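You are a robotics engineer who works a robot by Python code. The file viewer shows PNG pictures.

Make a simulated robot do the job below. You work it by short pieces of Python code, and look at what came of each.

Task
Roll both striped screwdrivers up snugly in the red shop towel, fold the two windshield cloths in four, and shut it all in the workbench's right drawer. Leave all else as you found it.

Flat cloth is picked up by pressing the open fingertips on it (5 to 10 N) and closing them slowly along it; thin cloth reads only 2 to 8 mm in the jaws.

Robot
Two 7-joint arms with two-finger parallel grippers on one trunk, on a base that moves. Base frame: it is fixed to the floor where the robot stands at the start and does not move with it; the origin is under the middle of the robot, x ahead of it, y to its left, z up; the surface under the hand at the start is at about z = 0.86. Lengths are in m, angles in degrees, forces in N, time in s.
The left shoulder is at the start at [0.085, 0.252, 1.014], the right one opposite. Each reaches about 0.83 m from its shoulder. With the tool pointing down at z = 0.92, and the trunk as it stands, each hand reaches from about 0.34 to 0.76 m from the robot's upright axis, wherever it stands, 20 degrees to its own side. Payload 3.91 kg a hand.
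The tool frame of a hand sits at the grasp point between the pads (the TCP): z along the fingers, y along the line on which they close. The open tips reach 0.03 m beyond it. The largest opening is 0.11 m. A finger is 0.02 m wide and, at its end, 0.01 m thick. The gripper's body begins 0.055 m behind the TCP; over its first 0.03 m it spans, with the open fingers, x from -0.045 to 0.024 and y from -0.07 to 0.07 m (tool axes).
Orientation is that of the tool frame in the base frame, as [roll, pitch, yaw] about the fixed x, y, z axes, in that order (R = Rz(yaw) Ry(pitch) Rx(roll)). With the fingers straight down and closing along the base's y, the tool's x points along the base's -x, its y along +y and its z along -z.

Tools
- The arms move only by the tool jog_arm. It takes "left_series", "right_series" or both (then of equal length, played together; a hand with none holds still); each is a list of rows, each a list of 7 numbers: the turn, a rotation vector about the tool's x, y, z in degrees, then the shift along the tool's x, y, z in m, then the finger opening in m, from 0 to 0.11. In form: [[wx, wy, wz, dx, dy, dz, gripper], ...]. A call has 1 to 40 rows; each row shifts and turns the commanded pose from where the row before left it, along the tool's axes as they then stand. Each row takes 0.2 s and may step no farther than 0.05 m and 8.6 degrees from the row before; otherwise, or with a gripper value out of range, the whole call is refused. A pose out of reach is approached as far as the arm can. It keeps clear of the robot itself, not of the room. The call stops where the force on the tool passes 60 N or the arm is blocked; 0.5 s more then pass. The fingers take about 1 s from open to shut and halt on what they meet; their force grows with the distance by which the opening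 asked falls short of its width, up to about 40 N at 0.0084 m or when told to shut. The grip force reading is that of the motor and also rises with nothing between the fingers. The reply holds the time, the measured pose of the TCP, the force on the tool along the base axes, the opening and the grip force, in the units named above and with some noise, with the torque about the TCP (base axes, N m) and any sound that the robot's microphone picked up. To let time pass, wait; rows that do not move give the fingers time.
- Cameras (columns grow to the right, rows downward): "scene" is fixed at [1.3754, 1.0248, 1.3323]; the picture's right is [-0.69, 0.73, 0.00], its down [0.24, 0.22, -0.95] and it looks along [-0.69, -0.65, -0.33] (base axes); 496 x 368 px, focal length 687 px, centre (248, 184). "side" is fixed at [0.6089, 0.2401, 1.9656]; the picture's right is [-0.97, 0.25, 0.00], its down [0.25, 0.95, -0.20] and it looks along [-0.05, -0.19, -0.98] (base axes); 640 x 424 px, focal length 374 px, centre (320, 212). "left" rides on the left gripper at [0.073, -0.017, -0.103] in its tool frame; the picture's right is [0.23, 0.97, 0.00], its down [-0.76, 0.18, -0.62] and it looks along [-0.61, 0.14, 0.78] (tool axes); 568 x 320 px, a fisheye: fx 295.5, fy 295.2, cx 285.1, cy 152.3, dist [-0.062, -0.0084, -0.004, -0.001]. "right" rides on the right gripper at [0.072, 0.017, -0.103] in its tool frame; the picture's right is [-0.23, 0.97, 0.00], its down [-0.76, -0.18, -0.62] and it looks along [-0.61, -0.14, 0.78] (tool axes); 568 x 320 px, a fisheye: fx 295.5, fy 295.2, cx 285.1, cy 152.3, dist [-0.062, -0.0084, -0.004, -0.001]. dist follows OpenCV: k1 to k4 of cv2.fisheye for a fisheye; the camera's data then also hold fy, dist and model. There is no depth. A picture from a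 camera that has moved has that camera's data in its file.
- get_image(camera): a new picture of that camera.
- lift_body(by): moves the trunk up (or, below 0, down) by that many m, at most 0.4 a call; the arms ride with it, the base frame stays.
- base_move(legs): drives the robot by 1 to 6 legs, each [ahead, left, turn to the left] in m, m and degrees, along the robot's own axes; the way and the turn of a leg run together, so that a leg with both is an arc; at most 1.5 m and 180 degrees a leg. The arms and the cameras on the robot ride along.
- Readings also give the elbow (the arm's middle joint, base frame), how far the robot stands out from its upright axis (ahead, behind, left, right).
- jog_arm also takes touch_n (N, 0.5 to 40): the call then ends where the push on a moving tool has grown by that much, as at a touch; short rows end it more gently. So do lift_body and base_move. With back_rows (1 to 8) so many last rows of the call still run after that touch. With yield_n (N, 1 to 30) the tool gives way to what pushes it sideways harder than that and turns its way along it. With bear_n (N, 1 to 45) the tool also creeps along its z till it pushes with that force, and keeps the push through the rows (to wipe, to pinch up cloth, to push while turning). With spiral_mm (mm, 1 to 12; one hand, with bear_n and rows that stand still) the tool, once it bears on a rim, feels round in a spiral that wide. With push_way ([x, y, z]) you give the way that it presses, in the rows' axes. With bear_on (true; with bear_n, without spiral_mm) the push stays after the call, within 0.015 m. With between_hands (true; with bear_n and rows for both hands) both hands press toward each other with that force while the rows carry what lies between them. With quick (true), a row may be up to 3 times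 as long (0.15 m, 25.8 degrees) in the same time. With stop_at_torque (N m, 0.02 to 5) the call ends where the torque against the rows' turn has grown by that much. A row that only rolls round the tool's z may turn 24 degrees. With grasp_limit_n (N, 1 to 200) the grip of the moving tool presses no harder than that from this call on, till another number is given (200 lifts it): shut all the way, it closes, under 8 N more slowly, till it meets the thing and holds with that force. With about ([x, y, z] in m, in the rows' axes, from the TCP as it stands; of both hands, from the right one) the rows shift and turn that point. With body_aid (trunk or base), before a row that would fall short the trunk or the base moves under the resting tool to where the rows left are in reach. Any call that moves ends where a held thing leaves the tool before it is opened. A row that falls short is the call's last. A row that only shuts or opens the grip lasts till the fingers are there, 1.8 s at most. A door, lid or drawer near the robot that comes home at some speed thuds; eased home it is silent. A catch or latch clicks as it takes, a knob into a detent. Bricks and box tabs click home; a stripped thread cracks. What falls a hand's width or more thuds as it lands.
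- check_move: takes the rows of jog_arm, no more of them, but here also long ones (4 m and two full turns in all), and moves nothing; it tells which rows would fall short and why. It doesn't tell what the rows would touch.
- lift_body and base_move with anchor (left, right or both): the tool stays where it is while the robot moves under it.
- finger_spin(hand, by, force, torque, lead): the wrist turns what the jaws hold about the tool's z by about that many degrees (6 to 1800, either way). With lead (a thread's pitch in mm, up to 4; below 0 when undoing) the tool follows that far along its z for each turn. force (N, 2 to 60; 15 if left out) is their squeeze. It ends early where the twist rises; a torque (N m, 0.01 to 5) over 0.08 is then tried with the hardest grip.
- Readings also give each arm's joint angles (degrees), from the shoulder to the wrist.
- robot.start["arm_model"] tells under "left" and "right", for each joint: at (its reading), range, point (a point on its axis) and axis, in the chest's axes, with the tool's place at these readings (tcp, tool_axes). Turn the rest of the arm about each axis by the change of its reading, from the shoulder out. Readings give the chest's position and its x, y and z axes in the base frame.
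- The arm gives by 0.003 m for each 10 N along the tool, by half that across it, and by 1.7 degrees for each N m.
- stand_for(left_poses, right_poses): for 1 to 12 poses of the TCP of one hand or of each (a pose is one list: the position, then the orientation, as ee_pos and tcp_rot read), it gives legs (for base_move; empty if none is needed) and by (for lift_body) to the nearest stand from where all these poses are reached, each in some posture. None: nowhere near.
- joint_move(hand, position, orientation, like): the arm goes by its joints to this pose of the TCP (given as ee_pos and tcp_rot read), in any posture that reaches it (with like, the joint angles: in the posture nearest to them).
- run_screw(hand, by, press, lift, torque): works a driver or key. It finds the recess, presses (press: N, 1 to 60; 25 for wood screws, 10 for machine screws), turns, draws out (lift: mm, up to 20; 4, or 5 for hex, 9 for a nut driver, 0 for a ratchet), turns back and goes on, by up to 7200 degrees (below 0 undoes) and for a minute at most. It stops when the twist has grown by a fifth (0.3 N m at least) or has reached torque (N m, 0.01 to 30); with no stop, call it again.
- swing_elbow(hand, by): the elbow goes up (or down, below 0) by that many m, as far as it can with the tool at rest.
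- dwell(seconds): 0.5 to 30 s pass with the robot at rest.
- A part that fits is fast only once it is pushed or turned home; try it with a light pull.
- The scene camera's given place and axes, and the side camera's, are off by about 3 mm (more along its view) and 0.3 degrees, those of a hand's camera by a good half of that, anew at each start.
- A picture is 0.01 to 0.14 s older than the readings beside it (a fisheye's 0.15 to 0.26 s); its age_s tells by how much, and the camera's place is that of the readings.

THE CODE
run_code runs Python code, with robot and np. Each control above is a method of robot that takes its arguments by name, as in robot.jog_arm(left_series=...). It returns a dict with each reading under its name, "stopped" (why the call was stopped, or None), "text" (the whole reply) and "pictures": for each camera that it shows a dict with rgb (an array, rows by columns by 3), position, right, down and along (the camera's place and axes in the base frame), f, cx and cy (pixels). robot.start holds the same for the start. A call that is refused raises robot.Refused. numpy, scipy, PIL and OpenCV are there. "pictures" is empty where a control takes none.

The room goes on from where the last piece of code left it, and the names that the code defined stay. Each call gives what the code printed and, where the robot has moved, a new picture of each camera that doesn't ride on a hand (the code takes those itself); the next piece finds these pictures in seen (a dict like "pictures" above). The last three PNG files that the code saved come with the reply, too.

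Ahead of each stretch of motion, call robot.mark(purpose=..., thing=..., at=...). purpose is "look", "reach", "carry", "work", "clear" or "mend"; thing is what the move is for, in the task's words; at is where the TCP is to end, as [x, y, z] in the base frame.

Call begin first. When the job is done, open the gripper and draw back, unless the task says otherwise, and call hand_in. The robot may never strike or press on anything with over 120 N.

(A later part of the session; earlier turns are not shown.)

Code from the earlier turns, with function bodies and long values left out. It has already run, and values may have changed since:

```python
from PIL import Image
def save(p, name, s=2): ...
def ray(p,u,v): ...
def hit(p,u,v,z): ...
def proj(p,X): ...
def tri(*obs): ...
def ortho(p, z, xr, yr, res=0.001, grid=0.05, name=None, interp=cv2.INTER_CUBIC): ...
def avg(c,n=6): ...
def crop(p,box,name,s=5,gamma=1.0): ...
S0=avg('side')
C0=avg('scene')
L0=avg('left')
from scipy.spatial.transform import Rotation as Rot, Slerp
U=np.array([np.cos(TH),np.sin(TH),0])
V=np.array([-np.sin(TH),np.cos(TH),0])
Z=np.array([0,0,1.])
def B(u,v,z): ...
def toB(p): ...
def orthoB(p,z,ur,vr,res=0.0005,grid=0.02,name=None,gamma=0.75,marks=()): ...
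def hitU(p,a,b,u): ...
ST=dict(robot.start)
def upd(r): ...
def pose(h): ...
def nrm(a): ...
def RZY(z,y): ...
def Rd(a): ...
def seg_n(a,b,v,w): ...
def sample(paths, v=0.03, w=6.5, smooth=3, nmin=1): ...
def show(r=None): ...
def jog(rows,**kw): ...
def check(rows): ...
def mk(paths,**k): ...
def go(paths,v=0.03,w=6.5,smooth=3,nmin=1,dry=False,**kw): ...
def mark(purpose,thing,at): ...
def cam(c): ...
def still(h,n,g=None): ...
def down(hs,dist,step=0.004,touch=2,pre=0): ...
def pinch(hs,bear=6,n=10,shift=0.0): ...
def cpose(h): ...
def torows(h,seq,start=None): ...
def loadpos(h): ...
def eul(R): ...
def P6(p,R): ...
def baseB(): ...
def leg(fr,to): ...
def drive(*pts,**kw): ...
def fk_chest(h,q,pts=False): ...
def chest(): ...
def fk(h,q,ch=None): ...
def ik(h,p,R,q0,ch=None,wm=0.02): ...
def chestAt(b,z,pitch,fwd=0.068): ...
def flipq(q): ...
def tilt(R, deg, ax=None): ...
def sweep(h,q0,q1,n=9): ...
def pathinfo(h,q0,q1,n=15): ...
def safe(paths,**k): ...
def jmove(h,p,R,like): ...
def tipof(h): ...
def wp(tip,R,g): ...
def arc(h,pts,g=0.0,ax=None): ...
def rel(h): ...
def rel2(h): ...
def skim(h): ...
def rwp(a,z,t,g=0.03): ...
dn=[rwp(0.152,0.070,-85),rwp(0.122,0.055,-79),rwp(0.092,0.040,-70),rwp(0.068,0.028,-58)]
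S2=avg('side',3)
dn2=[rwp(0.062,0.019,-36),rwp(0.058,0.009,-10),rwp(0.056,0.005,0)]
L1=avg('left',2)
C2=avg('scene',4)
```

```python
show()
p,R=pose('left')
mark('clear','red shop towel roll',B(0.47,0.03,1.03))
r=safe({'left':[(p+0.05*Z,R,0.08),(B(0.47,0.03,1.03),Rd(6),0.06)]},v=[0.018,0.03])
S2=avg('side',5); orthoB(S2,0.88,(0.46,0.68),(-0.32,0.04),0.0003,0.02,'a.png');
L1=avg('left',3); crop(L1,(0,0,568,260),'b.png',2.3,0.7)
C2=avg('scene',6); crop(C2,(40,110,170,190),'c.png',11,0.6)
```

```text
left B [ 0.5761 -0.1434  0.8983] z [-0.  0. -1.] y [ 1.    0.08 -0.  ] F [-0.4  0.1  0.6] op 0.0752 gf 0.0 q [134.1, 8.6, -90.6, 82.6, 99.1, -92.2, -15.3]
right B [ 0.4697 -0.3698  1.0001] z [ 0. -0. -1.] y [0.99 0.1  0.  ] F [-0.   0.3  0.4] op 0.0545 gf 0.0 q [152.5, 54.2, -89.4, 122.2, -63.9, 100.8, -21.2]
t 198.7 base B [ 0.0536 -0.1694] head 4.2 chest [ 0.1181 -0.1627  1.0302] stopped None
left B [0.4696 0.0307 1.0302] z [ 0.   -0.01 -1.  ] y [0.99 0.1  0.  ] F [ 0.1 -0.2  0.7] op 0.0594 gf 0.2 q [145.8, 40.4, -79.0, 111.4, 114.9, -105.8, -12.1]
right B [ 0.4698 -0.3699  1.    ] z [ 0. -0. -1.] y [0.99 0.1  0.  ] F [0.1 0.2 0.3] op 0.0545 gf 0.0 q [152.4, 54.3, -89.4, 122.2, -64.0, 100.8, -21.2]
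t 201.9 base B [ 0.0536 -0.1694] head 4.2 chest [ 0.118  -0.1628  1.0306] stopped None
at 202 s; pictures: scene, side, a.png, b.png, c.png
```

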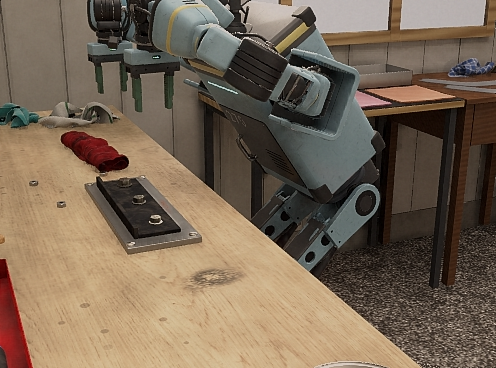

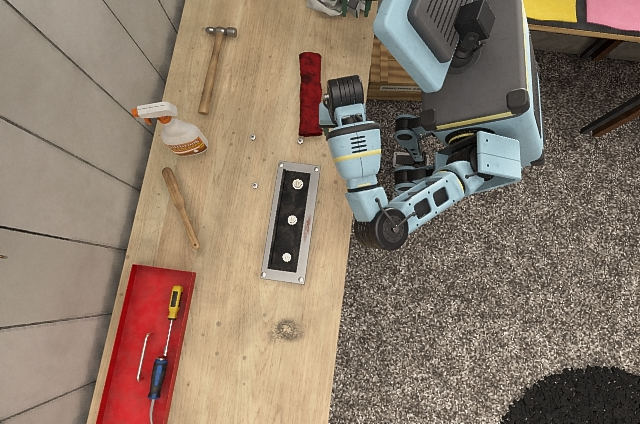

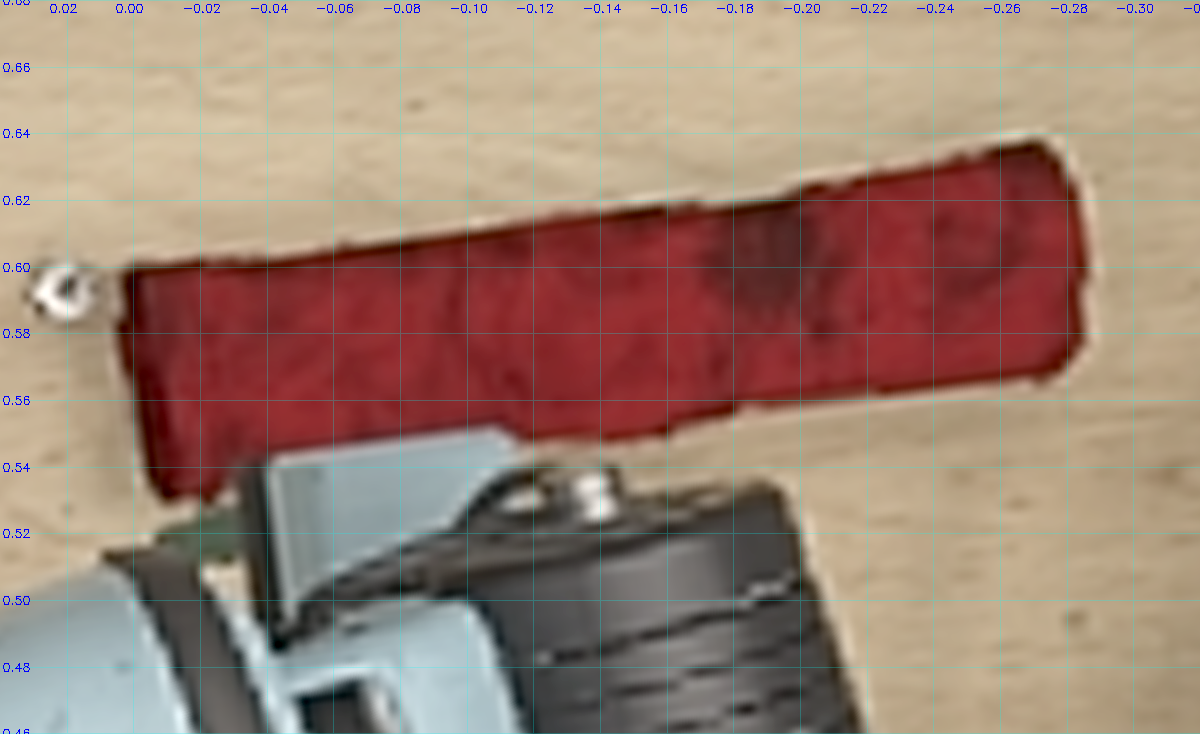

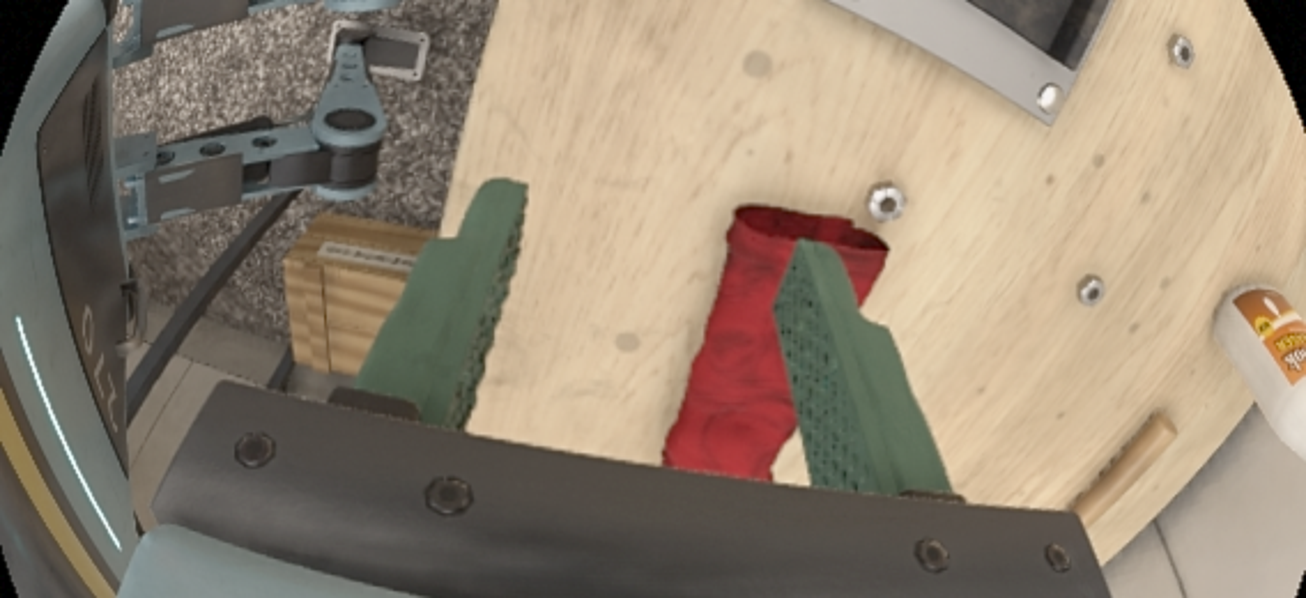

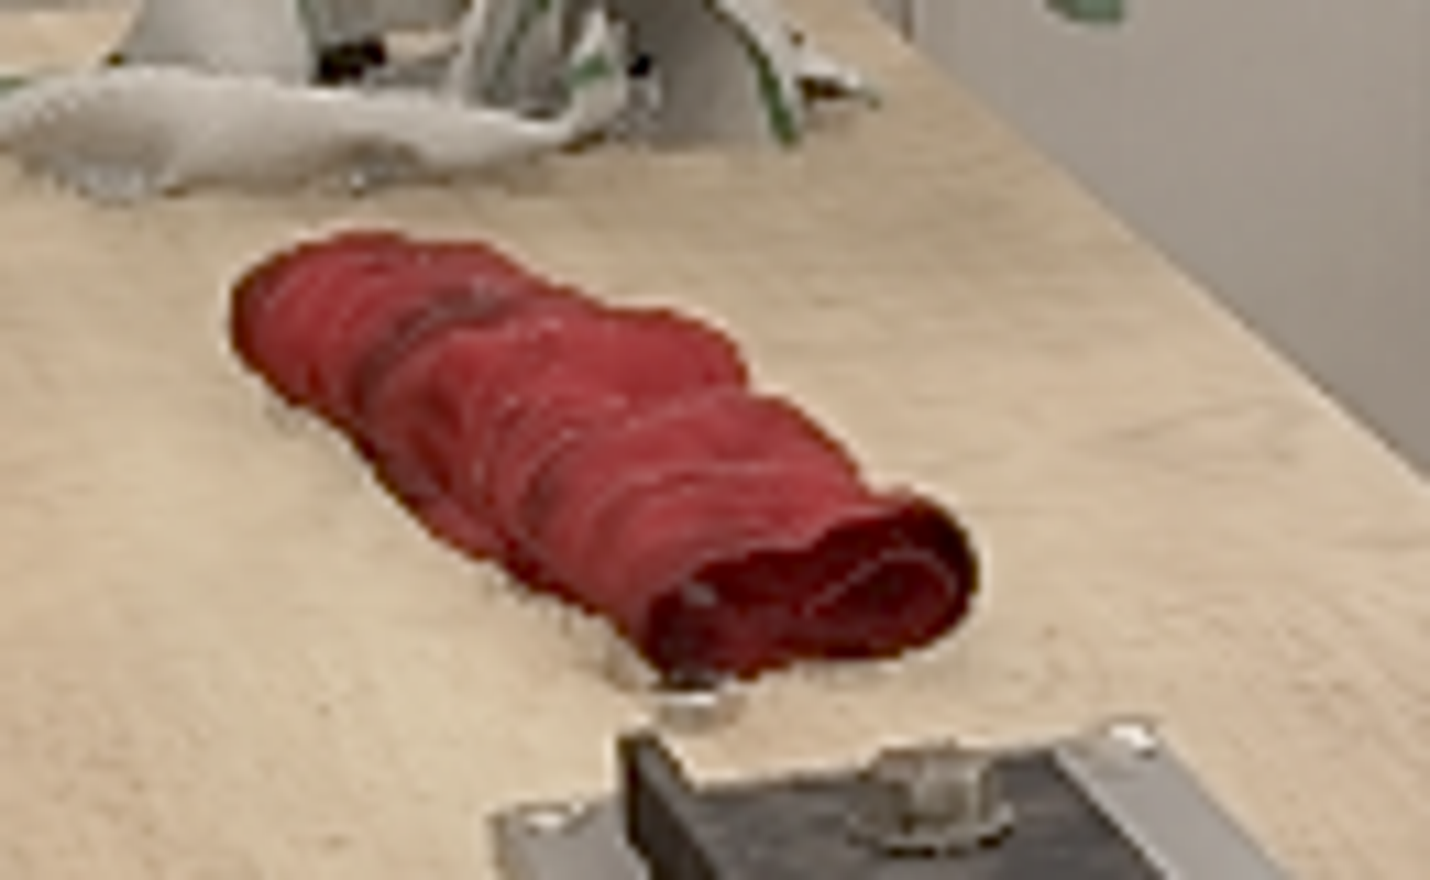

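```python
def hitV(p,a,b,v):
    o,d=ray(p,a,b); t=(v-o@V)/(d@V); return toB(o+t*d)
print('floor legs',toB(hit(S0,581,133,0)),toB(hit(C0,435,287,0)))
for z in(0.78,0.8,0.82,0.84):
    print(z,'side: corner',toB(hit(S0,495.5,21,z)),'edge',toB(hit(S0,639,36.5,z)),'| scene: back corner',toB(hit(C2,198.5,92.5,z)),'far front corner',toB(hit(C2,465,100,z)))
crop(C2,(330,30,496,130),'a.png',9,0.7)
R1=avg('right',5); crop(R1,(0,130,160,320),'b.png',6,0.7)
```

```text
floor legs [-0.8641 -0.5762  0.    ] [-0.8791 -0.5311  0.    ]
0.78 side: corner [-0.0308 -0.5622  0.78  ] edge [-0.5407 -0.5654  0.78  ] | scene: back corner [-0.067  -1.0983  0.78  ] far front corner [-0.9423 -0.5392  0.78  ]
0.8 side: corner [-0.0222 -0.5452  0.8   ] edge [-0.5236 -0.5482  0.8   ] | scene: back corner [-0.0324 -1.0055  0.8   ] far front corner [-0.876  -0.4665  0.8   ]
0.82 side: corner [-0.0137 -0.5281  0.82  ] edge [-0.5064 -0.5311  0.82  ] | scene: back corner [ 0.0023 -0.9126  0.82  ] far front corner [-0.8096 -0.3939  0.82  ]
0.84 side: corner [-0.0052 -0.511   0.84  ] edge [-0.4893 -0.5139  0.84  ] | scene: back corner [ 0.037  -0.8197  0.84  ] far front corner [-0.7433 -0.3213  0.84  ]
at 202 s; pictures: a.png, b.png
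```

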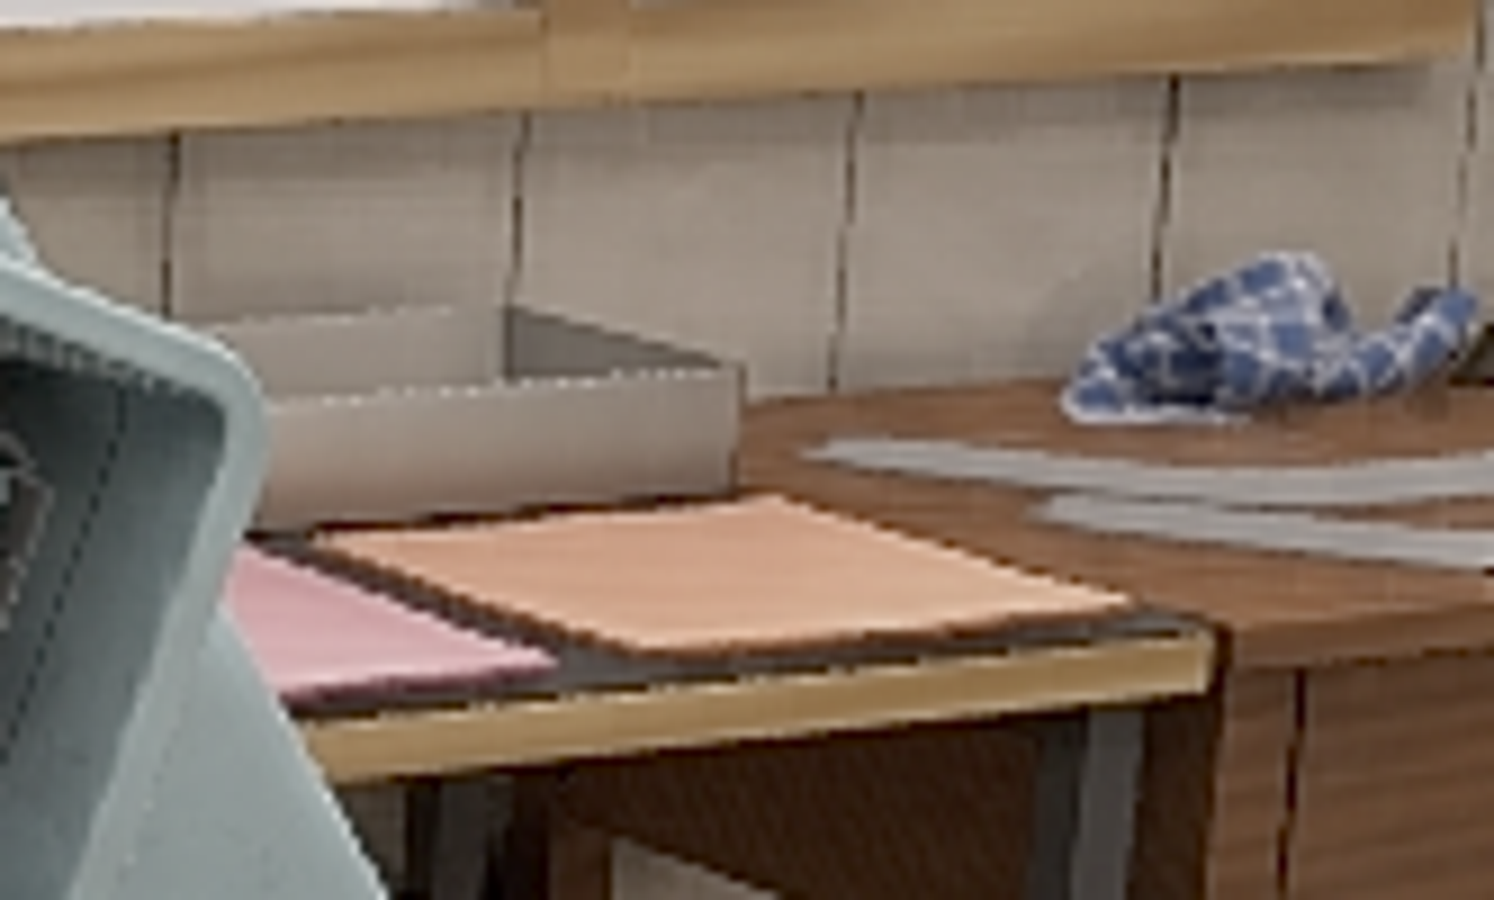

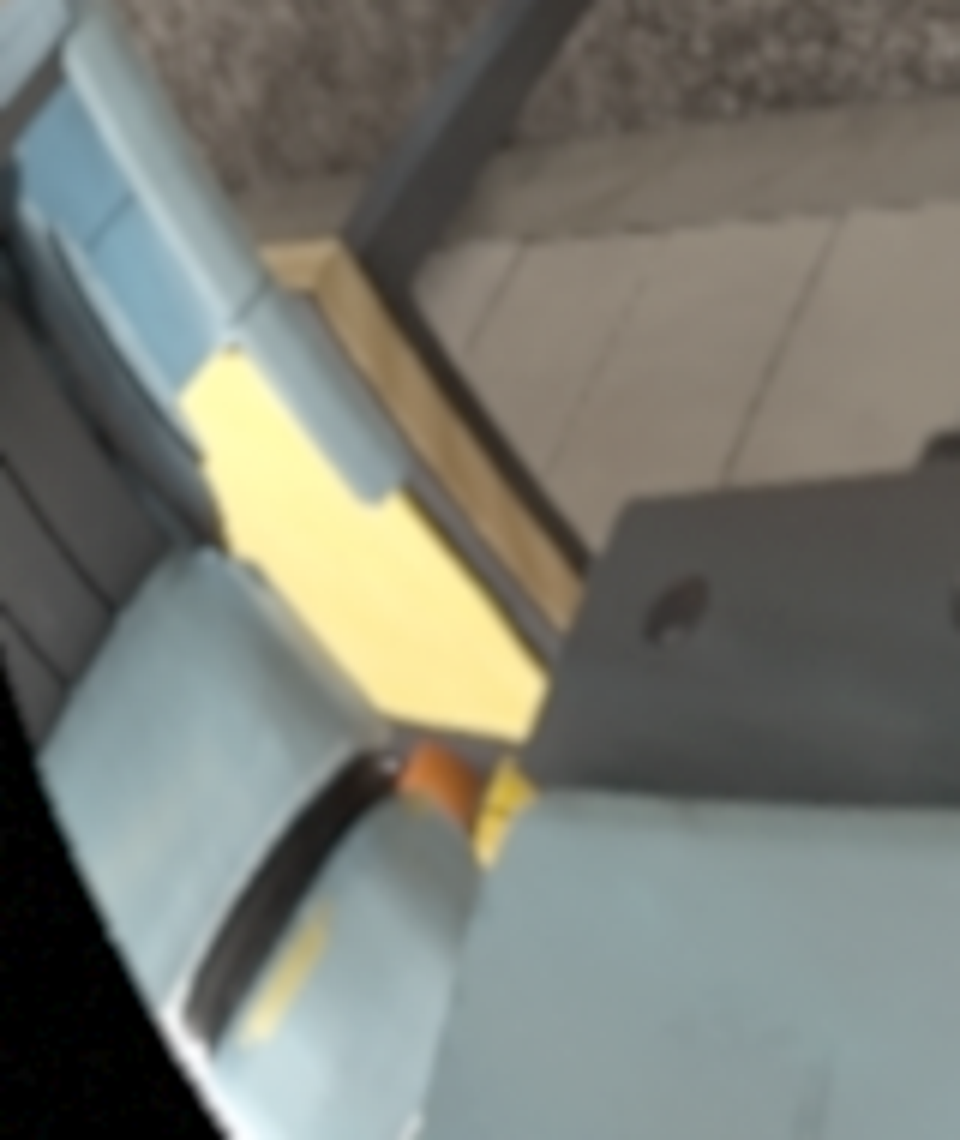

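```python
mark('reach','the two windshield cloths',B(-0.10,-0.62,1.03))
r=drive((-0.19,-0.15,-90))
L1=avg('left',5); save(L1,'a.png',2.6); R1=avg('right',5); save(R1,'b.png',2.6)
```

```text
legs [[ -0.215  -0.17  -94.247]]
left B [-0.0186 -0.5762  1.0303] z [-0.01 -0.   -1.  ] y [ 0.06 -1.   -0.  ] F [-0.2  0.1  0.8] op 0.0594 gf 0.1 q [145.8, 40.3, -79.1, 111.4, 114.9, -105.8, -12.1]
right B [-0.4187 -0.5581  1.0002] z [-0.01 -0.   -1.  ] y [ 0.06 -1.    0.  ] F [0.1 0.2 0.3] op 0.0545 gf 0.0 q [152.4, 54.3, -89.4, 122.3, -64.0, 100.7, -21.2]
t 206.1 base B [-0.2008 -0.1524] head -88.4 chest [-0.1953 -0.2162  1.0303] stopped None
at 206 s; pictures: scene, side, a.png, b.png
```

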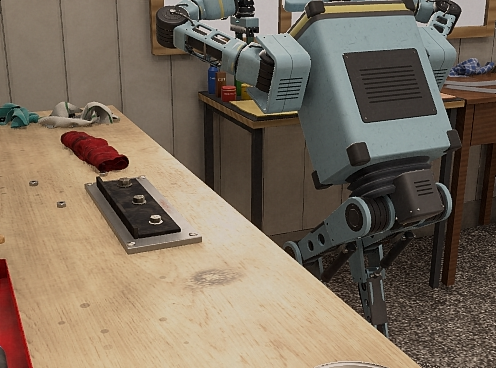

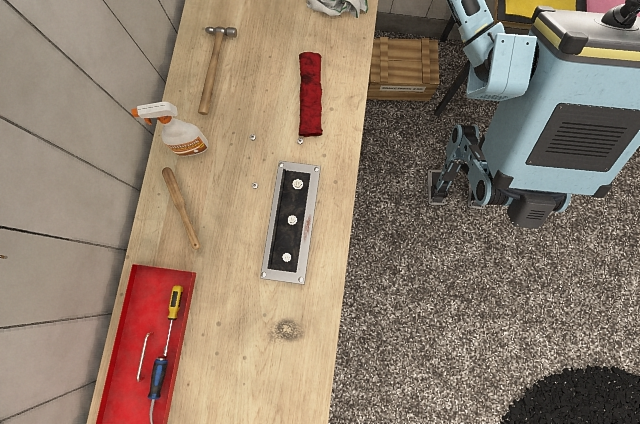

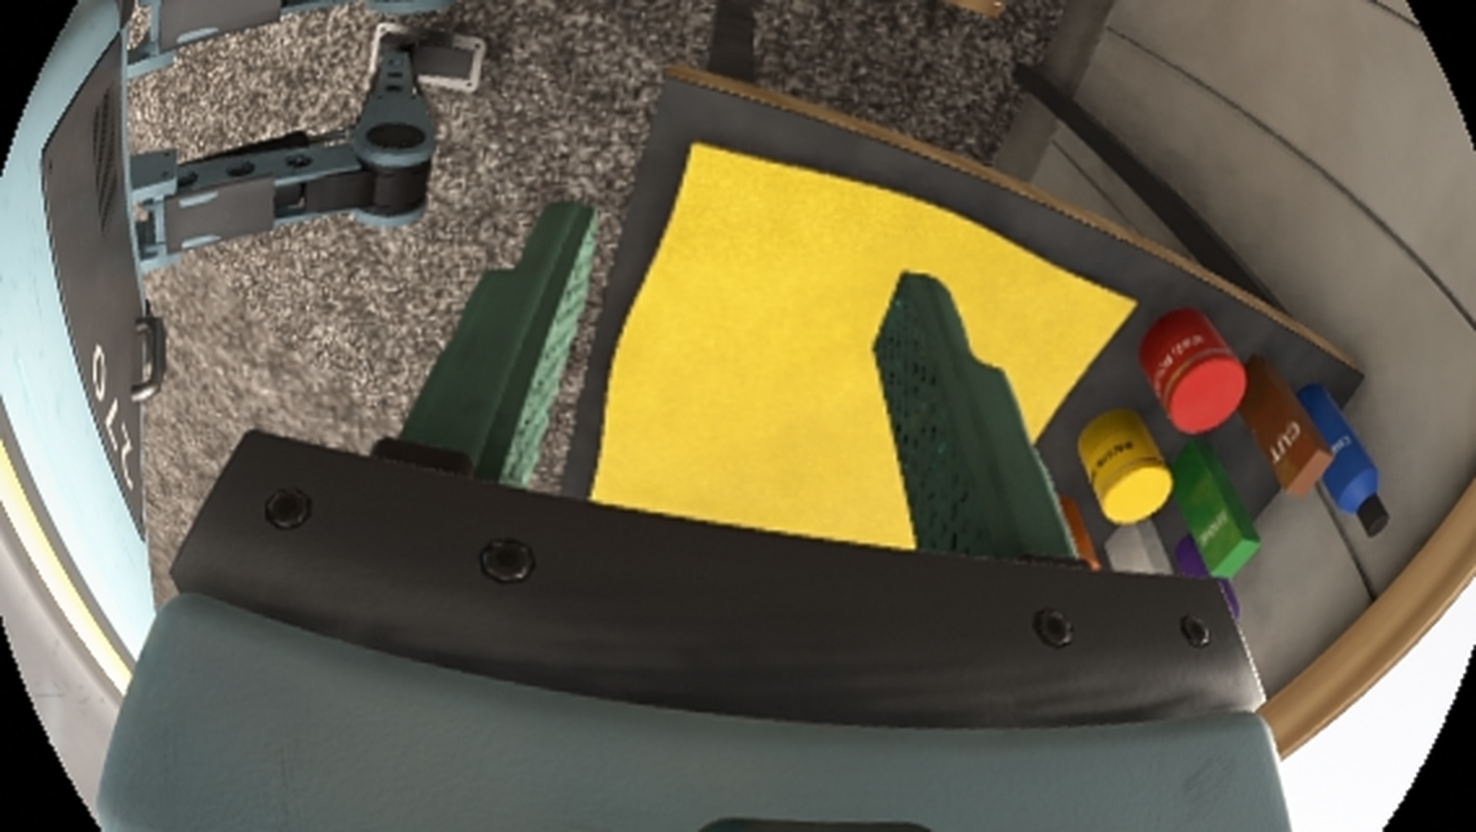

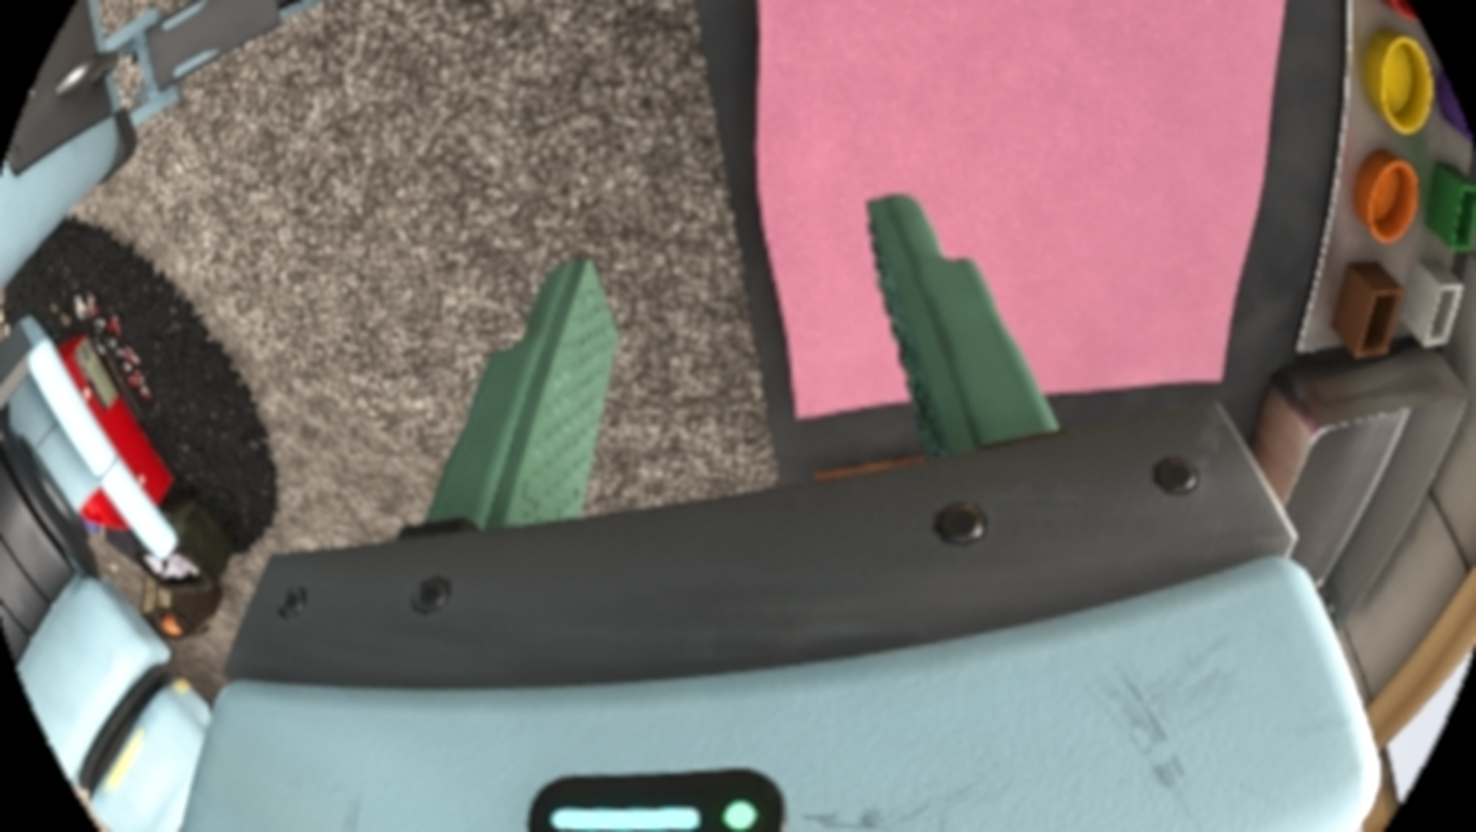

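```python
C3=avg('scene',12); S3=avg('side',12)
def pair(A,Bp,box,name,s=8):
    a=A['rgb'][box[1]:box[3],box[0]:box[2]].astype(float); b=Bp['rgb'][box[1]:box[3],box[0]:box[2]].astype(float)
    b2=b*(a.mean()/b.mean()); d=np.clip(128+3*(b2-a),0,255)
    im=np.concatenate([a,b,d],0).astype(np.uint8)
    Image.fromarray(im).resize((im.shape[1]*s,im.shape[0]*s),Image.BICUBIC).save(name)
pair(C0,C3,(0,95,130,132),'a.png',11)
pair(S0,S3,(295,0,375,25),'b.png',14)
crop(L1,(400,100,568,250),'c.png',8,0.8)
```

```text
at 206 s; pictures: a.png, b.png, c.png
```

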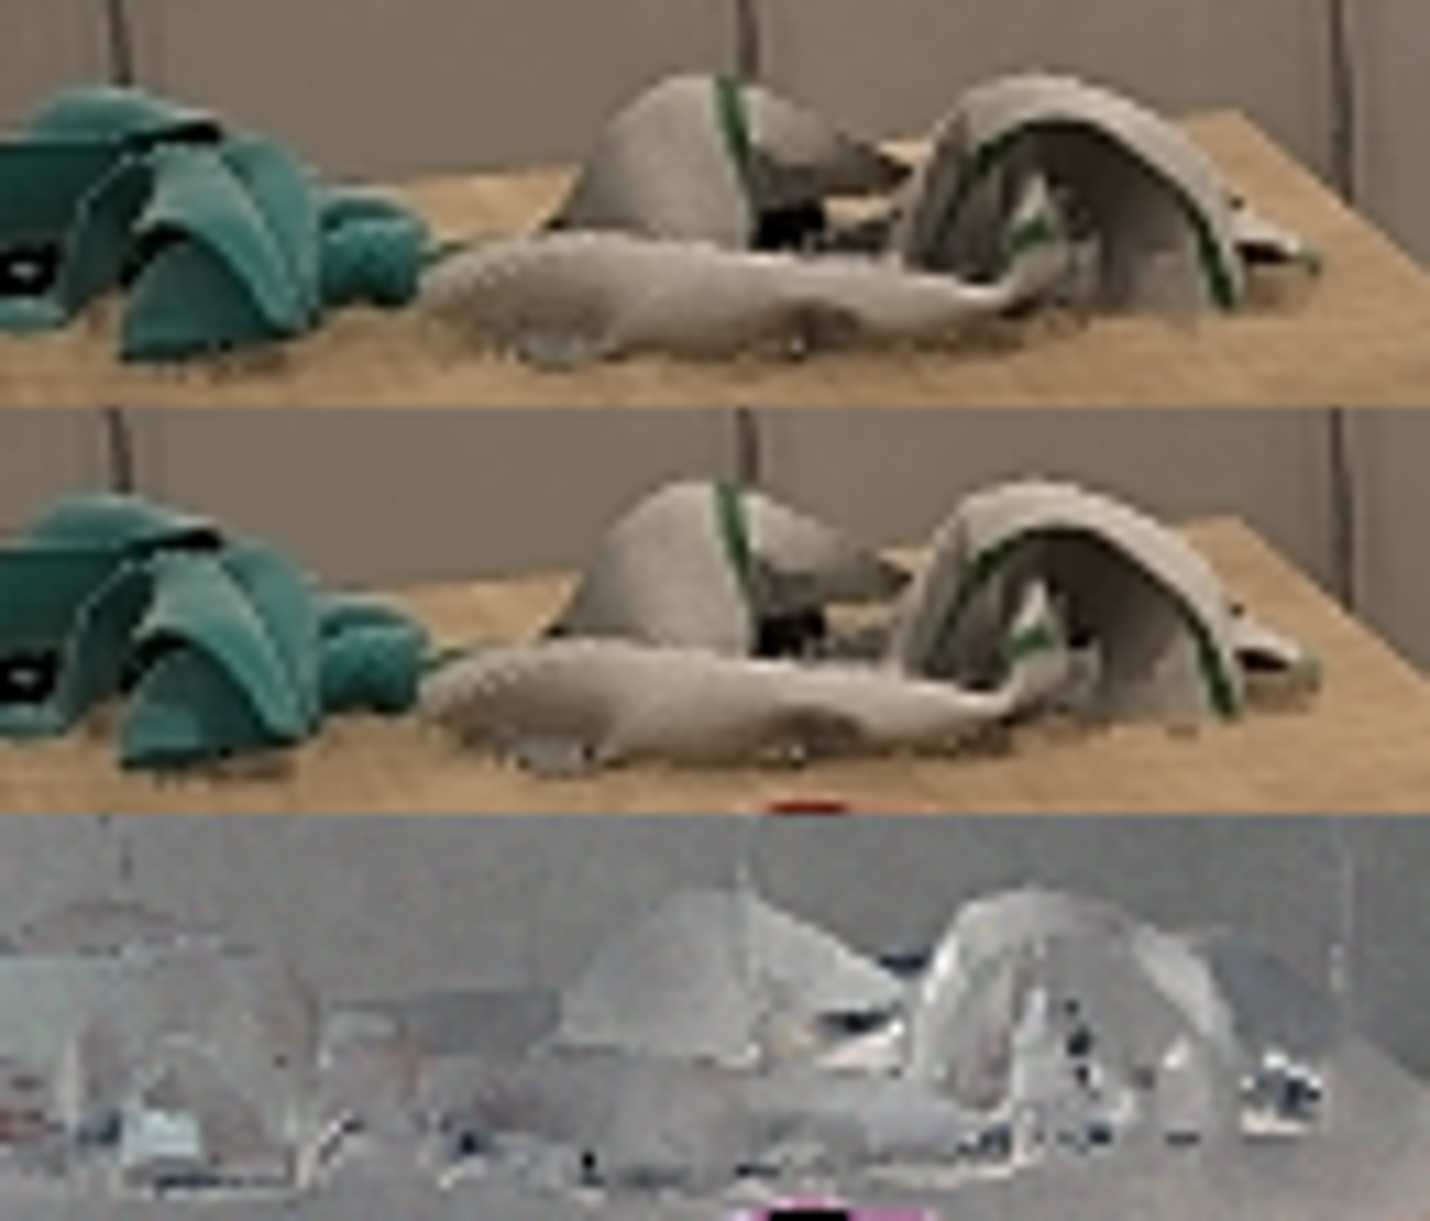

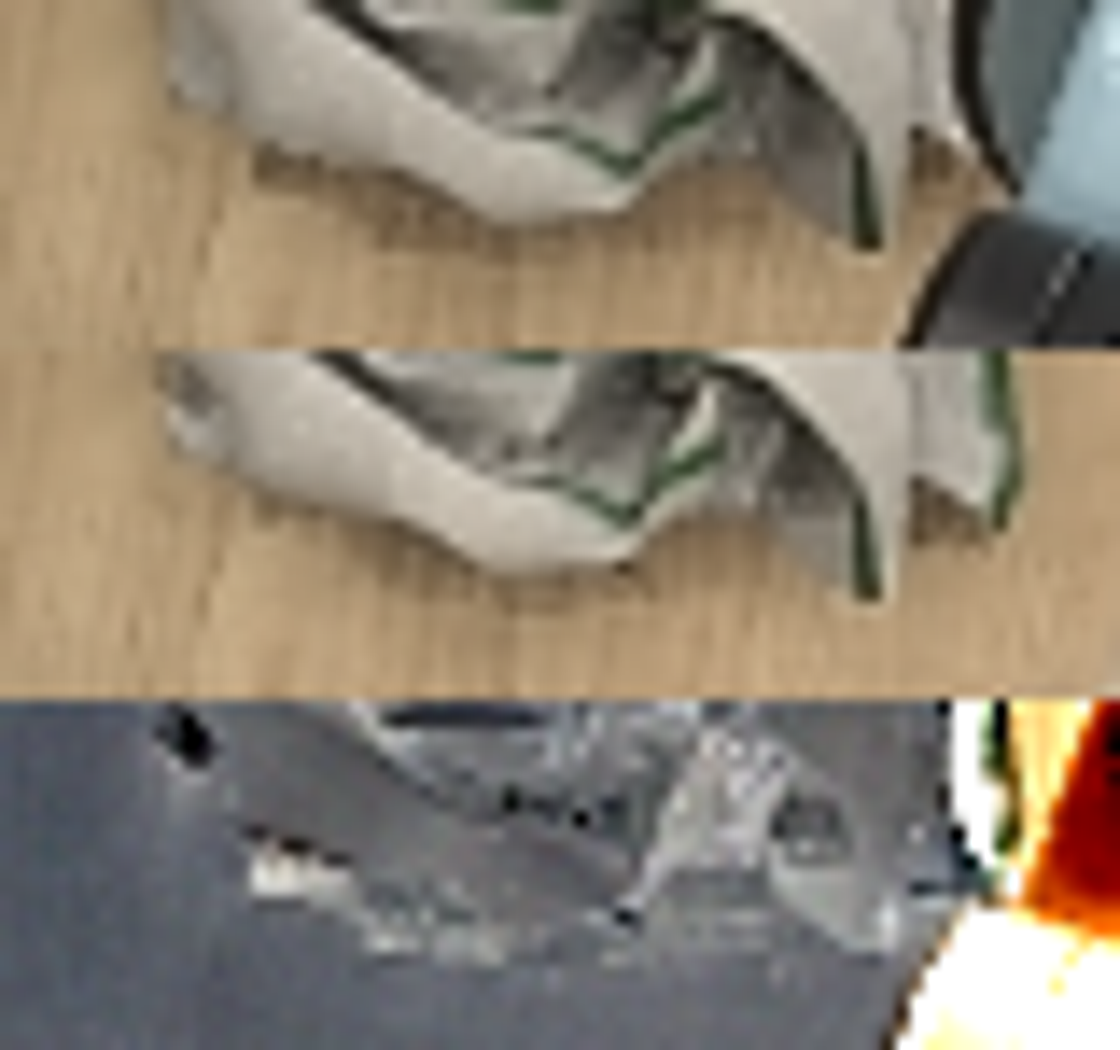

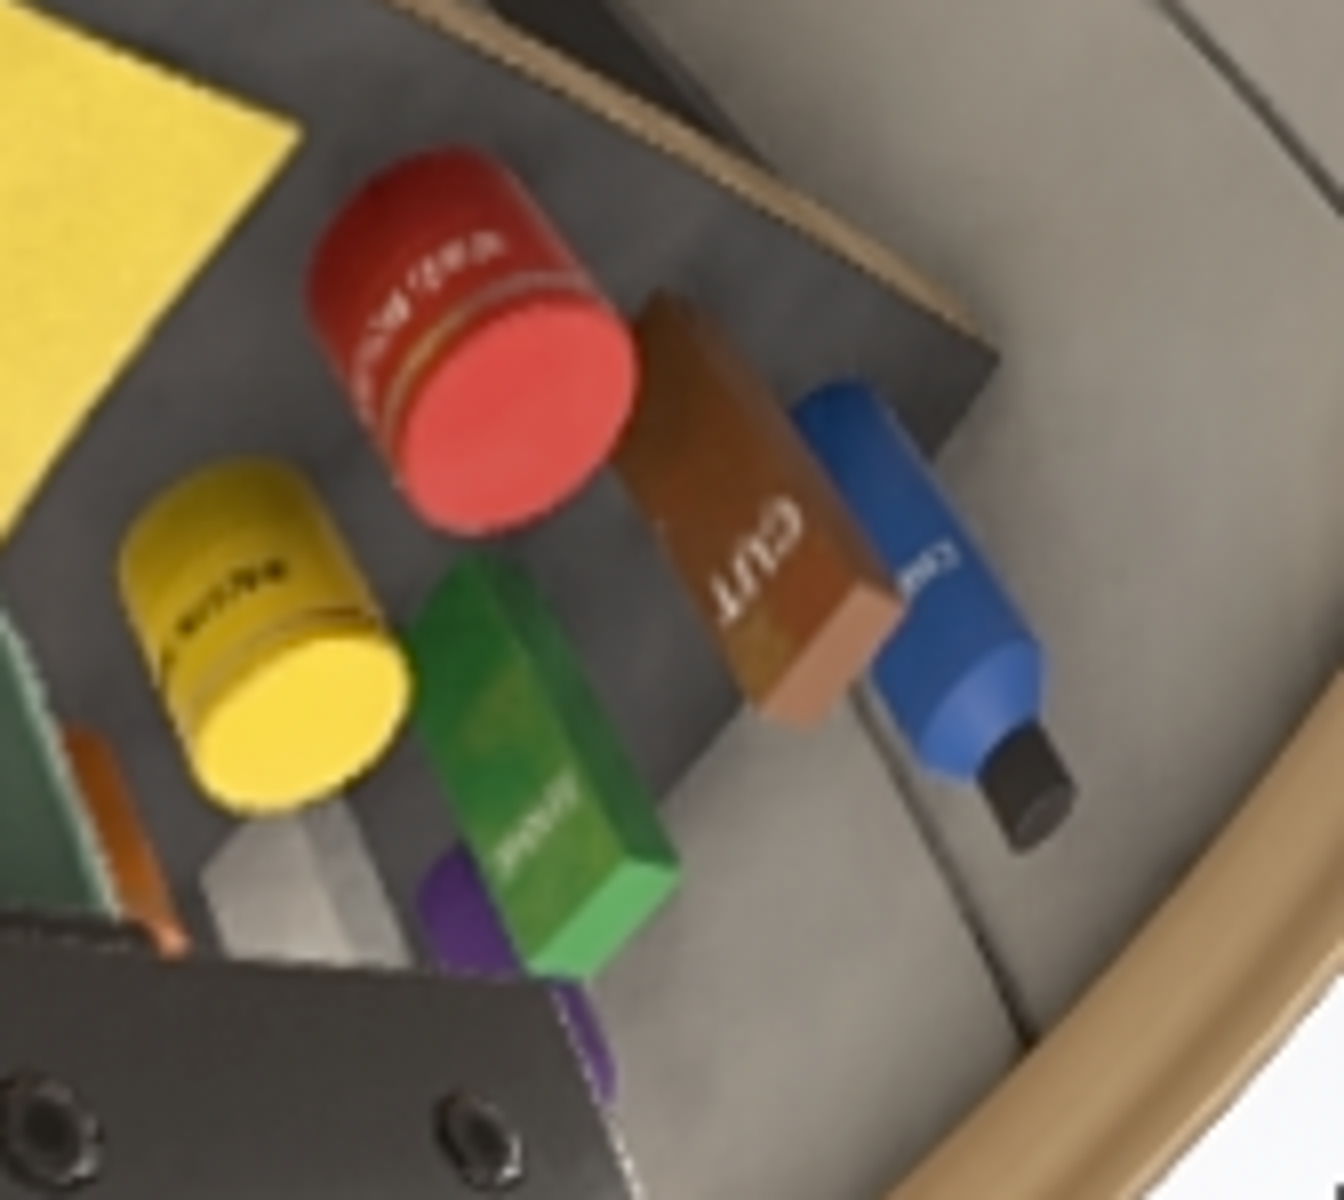

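```python
def rel(x,y,z,b=None):
    b=baseB() if b is None else b; a=np.radians(b[2])
    return B(b[0]+x*np.cos(a)-y*np.sin(a), b[1]+x*np.sin(a)+y*np.cos(a), z)
def axes(b=None):
    b=baseB() if b is None else b; a=np.radians(b[2]); F=np.cos(a)*U+np.sin(a)*V; return F,np.cross(Z,F)
F,Lf=axes()
RL=RZY(nrm(Lf+0.25*F+0.1*Z),F); RR=RZY(nrm(-Z*np.cos(0.85)-Lf*np.sin(0.85)),F)
path={'left':[(rel(0.42,0.50,1.27),RL,0.06)],'right':[(rel(0.42,-0.42,1.15),RR,0.055)]}
go(path,dry=True)
crop(R1,(0,70,130,260),'a.png',6,0.7)
crop(L0,(440,0,568,320),'b.png',4,0.8)
```

```text
17 rows; left hand would fall short: row 5, 6, 7, 8, 9, 10, 11, 12, 13, 14, 15, 16, 17 (row 5: joint 1, 6 at its end (1 is at the shoulder); short by 0.015 m and 4.0 degrees; another posture of the arm reaches the last pose; with body_aid the robot looks for a place from which the rows are in reach)
right hand would fall short: row 7, 8, 9, 10, 11, 12, 13, 14, 15, 16, 17 (row 7: joint 1, 6 at its end (1 is at the shoulder); short by 0.005 m and 1.0 degrees; another posture of the arm reaches the last pose; with body_aid the robot looks for a place from which the rows are in reach)
at 206 s; pictures: scene, side, a.png, b.png
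```

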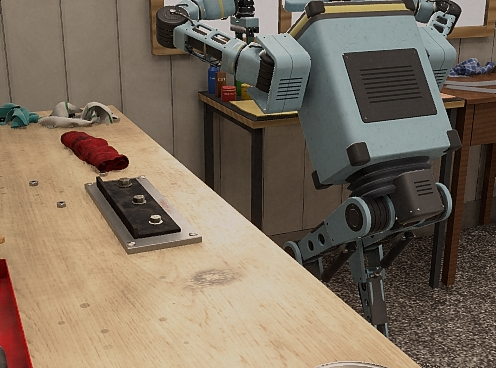

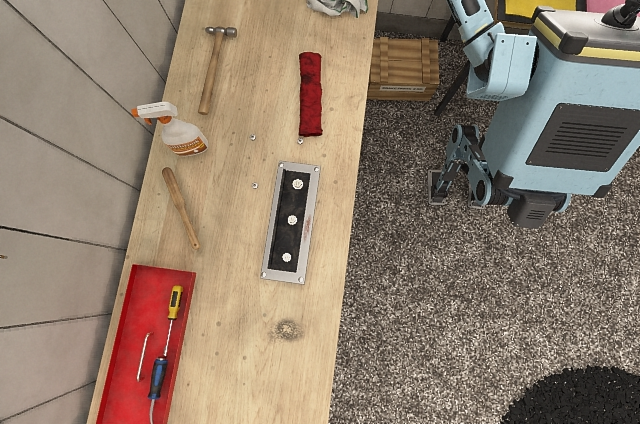

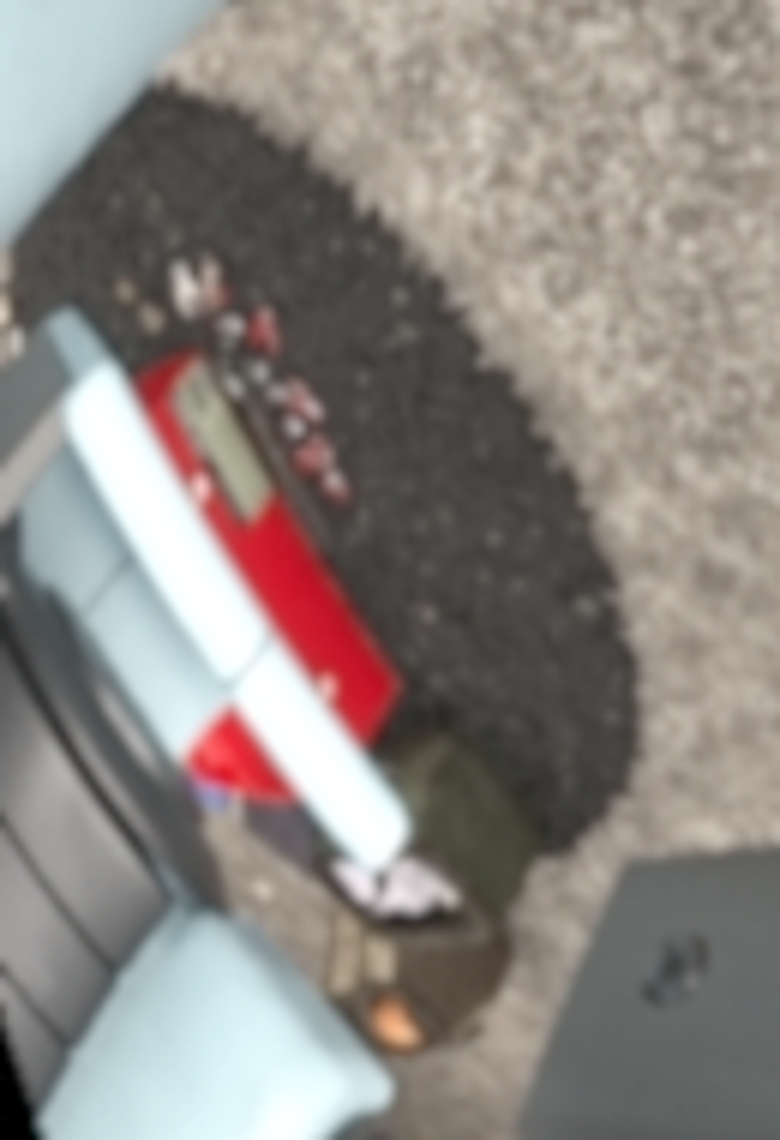

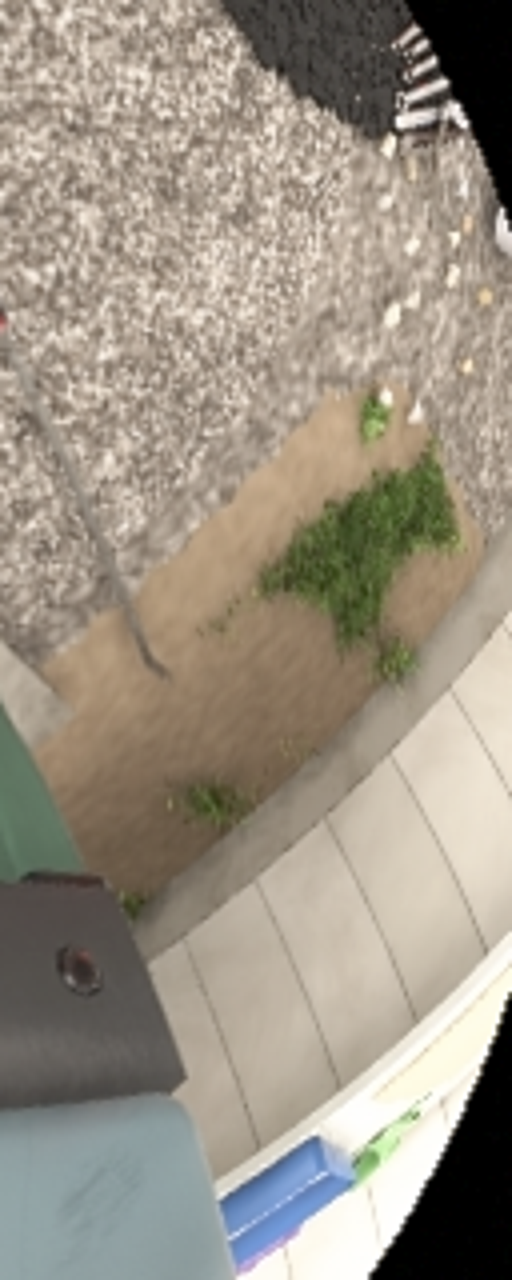

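```python
def lookR(az,el,top=True):
    F,Lf=axes(); a=np.radians(az); e=np.radians(el)
    z=np.cos(e)*(np.cos(a)*F+np.sin(a)*Lf)+np.sin(e)*Z
    x=nrm(Z-(Z@z)*z)*(1 if top else -1); return Rot.from_matrix(np.stack([x,np.cross(z,x),z],1))
for h,sg in(('left',1),('right',-1)):
    for pos,az,el,top in(((0.52,0.42,1.22),50,12,True),((0.48,0.50,1.2),60,10,True),((0.50,0.42,1.12),55,-40,False),((0.45,0.48,1.1),70,-40,False),((0.55,0.35,1.15),35,-40,False)):
        print(h,pos,az,el,top,end=': '); 
        rows=mk({h:[(rel(pos[0],sg*pos[1],pos[2]),lookR(sg*az,el,top),0.06)]}); t=check(rows); print(len(rows[h]),t[:230])
```

```text
left (0.52, 0.42, 1.22) 50 12 True: 19 left hand would fall short: row 7, 8, 9, 10, 11, 12, 13, 14, 15, 16, 17, 18 (row 7: joint 1, 6 at its end (1 is at the shoulder); short by 0.013 m and 4.0 degrees; another posture of the arm reaches the last pose; with body_aid th
left (0.48, 0.5, 1.2) 60 10 True: 18 left hand would fall short: row 6, 7, 8, 9, 10, 11, 12, 13, 14, 15, 16, 17 (row 6: joint 1, 6 at its end (1 is at the shoulder); short by 0.011 m and 3.0 degrees; another posture of the arm reaches the last pose; with body_aid the
left (0.5, 0.42, 1.12) 55 -40 False: 25 every row is in reach
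left (0.45, 0.48, 1.1) 70 -40 False: 27 left hand would fall short: row 21, 22, 23, 24, 25, 26 (row 21: joint 1, 6 at its end (1 is at the shoulder); short by 0.006 m and 3.0 degrees; another posture of the arm reaches the last pose; with body_aid the robot looks for a 
left (0.55, 0.35, 1.15) 35 -40 False: 22 every row is in reach
right (0.52, 0.42, 1.22) 50 12 True: 27 right hand would fall short: row 27 (row 27: joint 1, 5 at its end (1 is at the shoulder); short by 0.006 m and 3.0 degrees; another posture of the arm reaches the last pose; with body_aid the robot looks for a place from which th
right (0.48, 0.5, 1.2) 60 10 True: 27 right hand would fall short: row 24, 25, 26 (row 24: joint 1, 5 at its end (1 is at the shoulder); short by 0.006 m and 3.0 degrees; another posture of the arm reaches the last pose; with body_aid the robot looks for a place from 
right (0.5, 0.42, 1.12) 55 -40 False: 12 every row is in reach
right (0.45, 0.48, 1.1) 70 -40 False: 12 right hand would fall short: row 6, 7, 8, 9, 10, 11, 12 (row 6: joint 1, 6 at its end (1 is at the shoulder); short by 0.009 m and 2.0 degrees; another posture of the arm reaches the last pose; with body_aid the robot looks for a 
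right (0.55, 0.35, 1.15) 35 -40 False: 14 every row is in reach
at 206 s; pictures: scene, side
```

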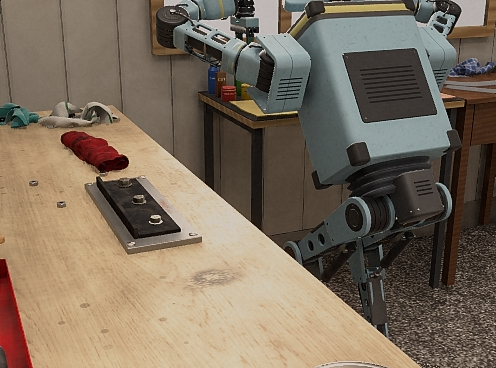

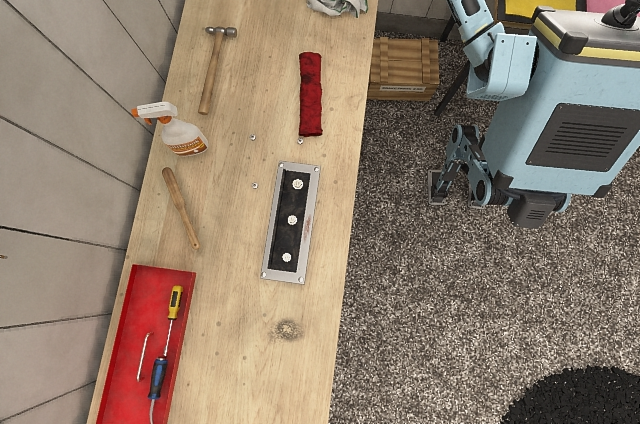

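```python
mark('look','the two windshield cloths',pose('right')[0]+0.2*Z)
r=upd(robot.lift_body(by=0.2)); show(r); print(ST['chest axes'],ST['trunk travel left (down, up)'],ST['stands out'])
L1=avg('left',5); save(L1,'a.png',2.6); R1=avg('right',5); save(R1,'b.png',2.6)
for h,sg in(('left',1),('right',-1)):
    for pos,az,el,top in(((0.48,0.50,1.35),60,10,True),((0.40,0.55,1.35),75,8,True),((0.50,0.42,1.28),55,-40,False),((0.45,0.48,1.27),70,-40,False)):
        print(h,pos,az,el,top,end=': '); 
        rows=mk({h:[(rel(pos[0],sg*pos[1],pos[2]),lookR(sg*az,el,top),0.06)]}); t=check(rows); print(len(rows[h]),t[:200])
```

```text
left B [-0.0168 -0.5783  1.2282] z [-0.01  0.   -1.  ] y [ 0.06 -1.   -0.  ] F [0.4 0.1 0.6] op 0.0594 gf 0.1 q [114.4, 34.8, -67.5, 101.0, 103.9, -114.8, -17.4]
right B [-0.4178 -0.5601  1.1983] z [-0.01 -0.   -1.  ] y [ 0.06 -1.   -0.  ] F [ 0.1 -0.1  0. ] op 0.0545 gf 0.2 q [108.9, 47.1, -64.4, 112.3, -76.4, 115.3, -23.0]
t 209.1 base B [-0.2007 -0.1527] head -88.3 chest [-0.1962 -0.1623  1.2303] stopped None
[[-0.3365, -0.9029, -0.2674], [0.937, -0.3492, 0.0], [-0.0933, -0.2506, 0.9636]] [-0.479, 0.035] [0.49, 0.28, 0.5, 0.55]
left (0.48, 0.5, 1.35) 60 10 True: 19 every row is in reach
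left (0.4, 0.55, 1.35) 75 8 True: 18 left hand would fall short: row 12, 13, 14, 15, 16, 17 (row 12: joint 1, 6 at its end (1 is at the shoulder); short by 0.018 m and 4.0 degrees; another posture of the arm reaches the last pose; with b
left (0.5, 0.42, 1.28) 55 -40 False: 25 every row is in reach
left (0.45, 0.48, 1.27) 70 -40 False: 27 every row is in reach
right (0.48, 0.5, 1.35) 60 10 True: 27 every row is in reach
right (0.4, 0.55, 1.35) 75 8 True: 29 right hand would fall short: row 24, 25, 26, 28 (row 24: joint 1, 5 at its end (1 is at the shoulder); short by 0.004 m and 2.0 degrees; another posture of the arm reaches the last pose; with body_aid
right (0.5, 0.42, 1.28) 55 -40 False: 12 every row is in reach
right (0.45, 0.48, 1.27) 70 -40 False: 11 every row is in reach
at 209 s; pictures: scene, side, a.png, b.png
```

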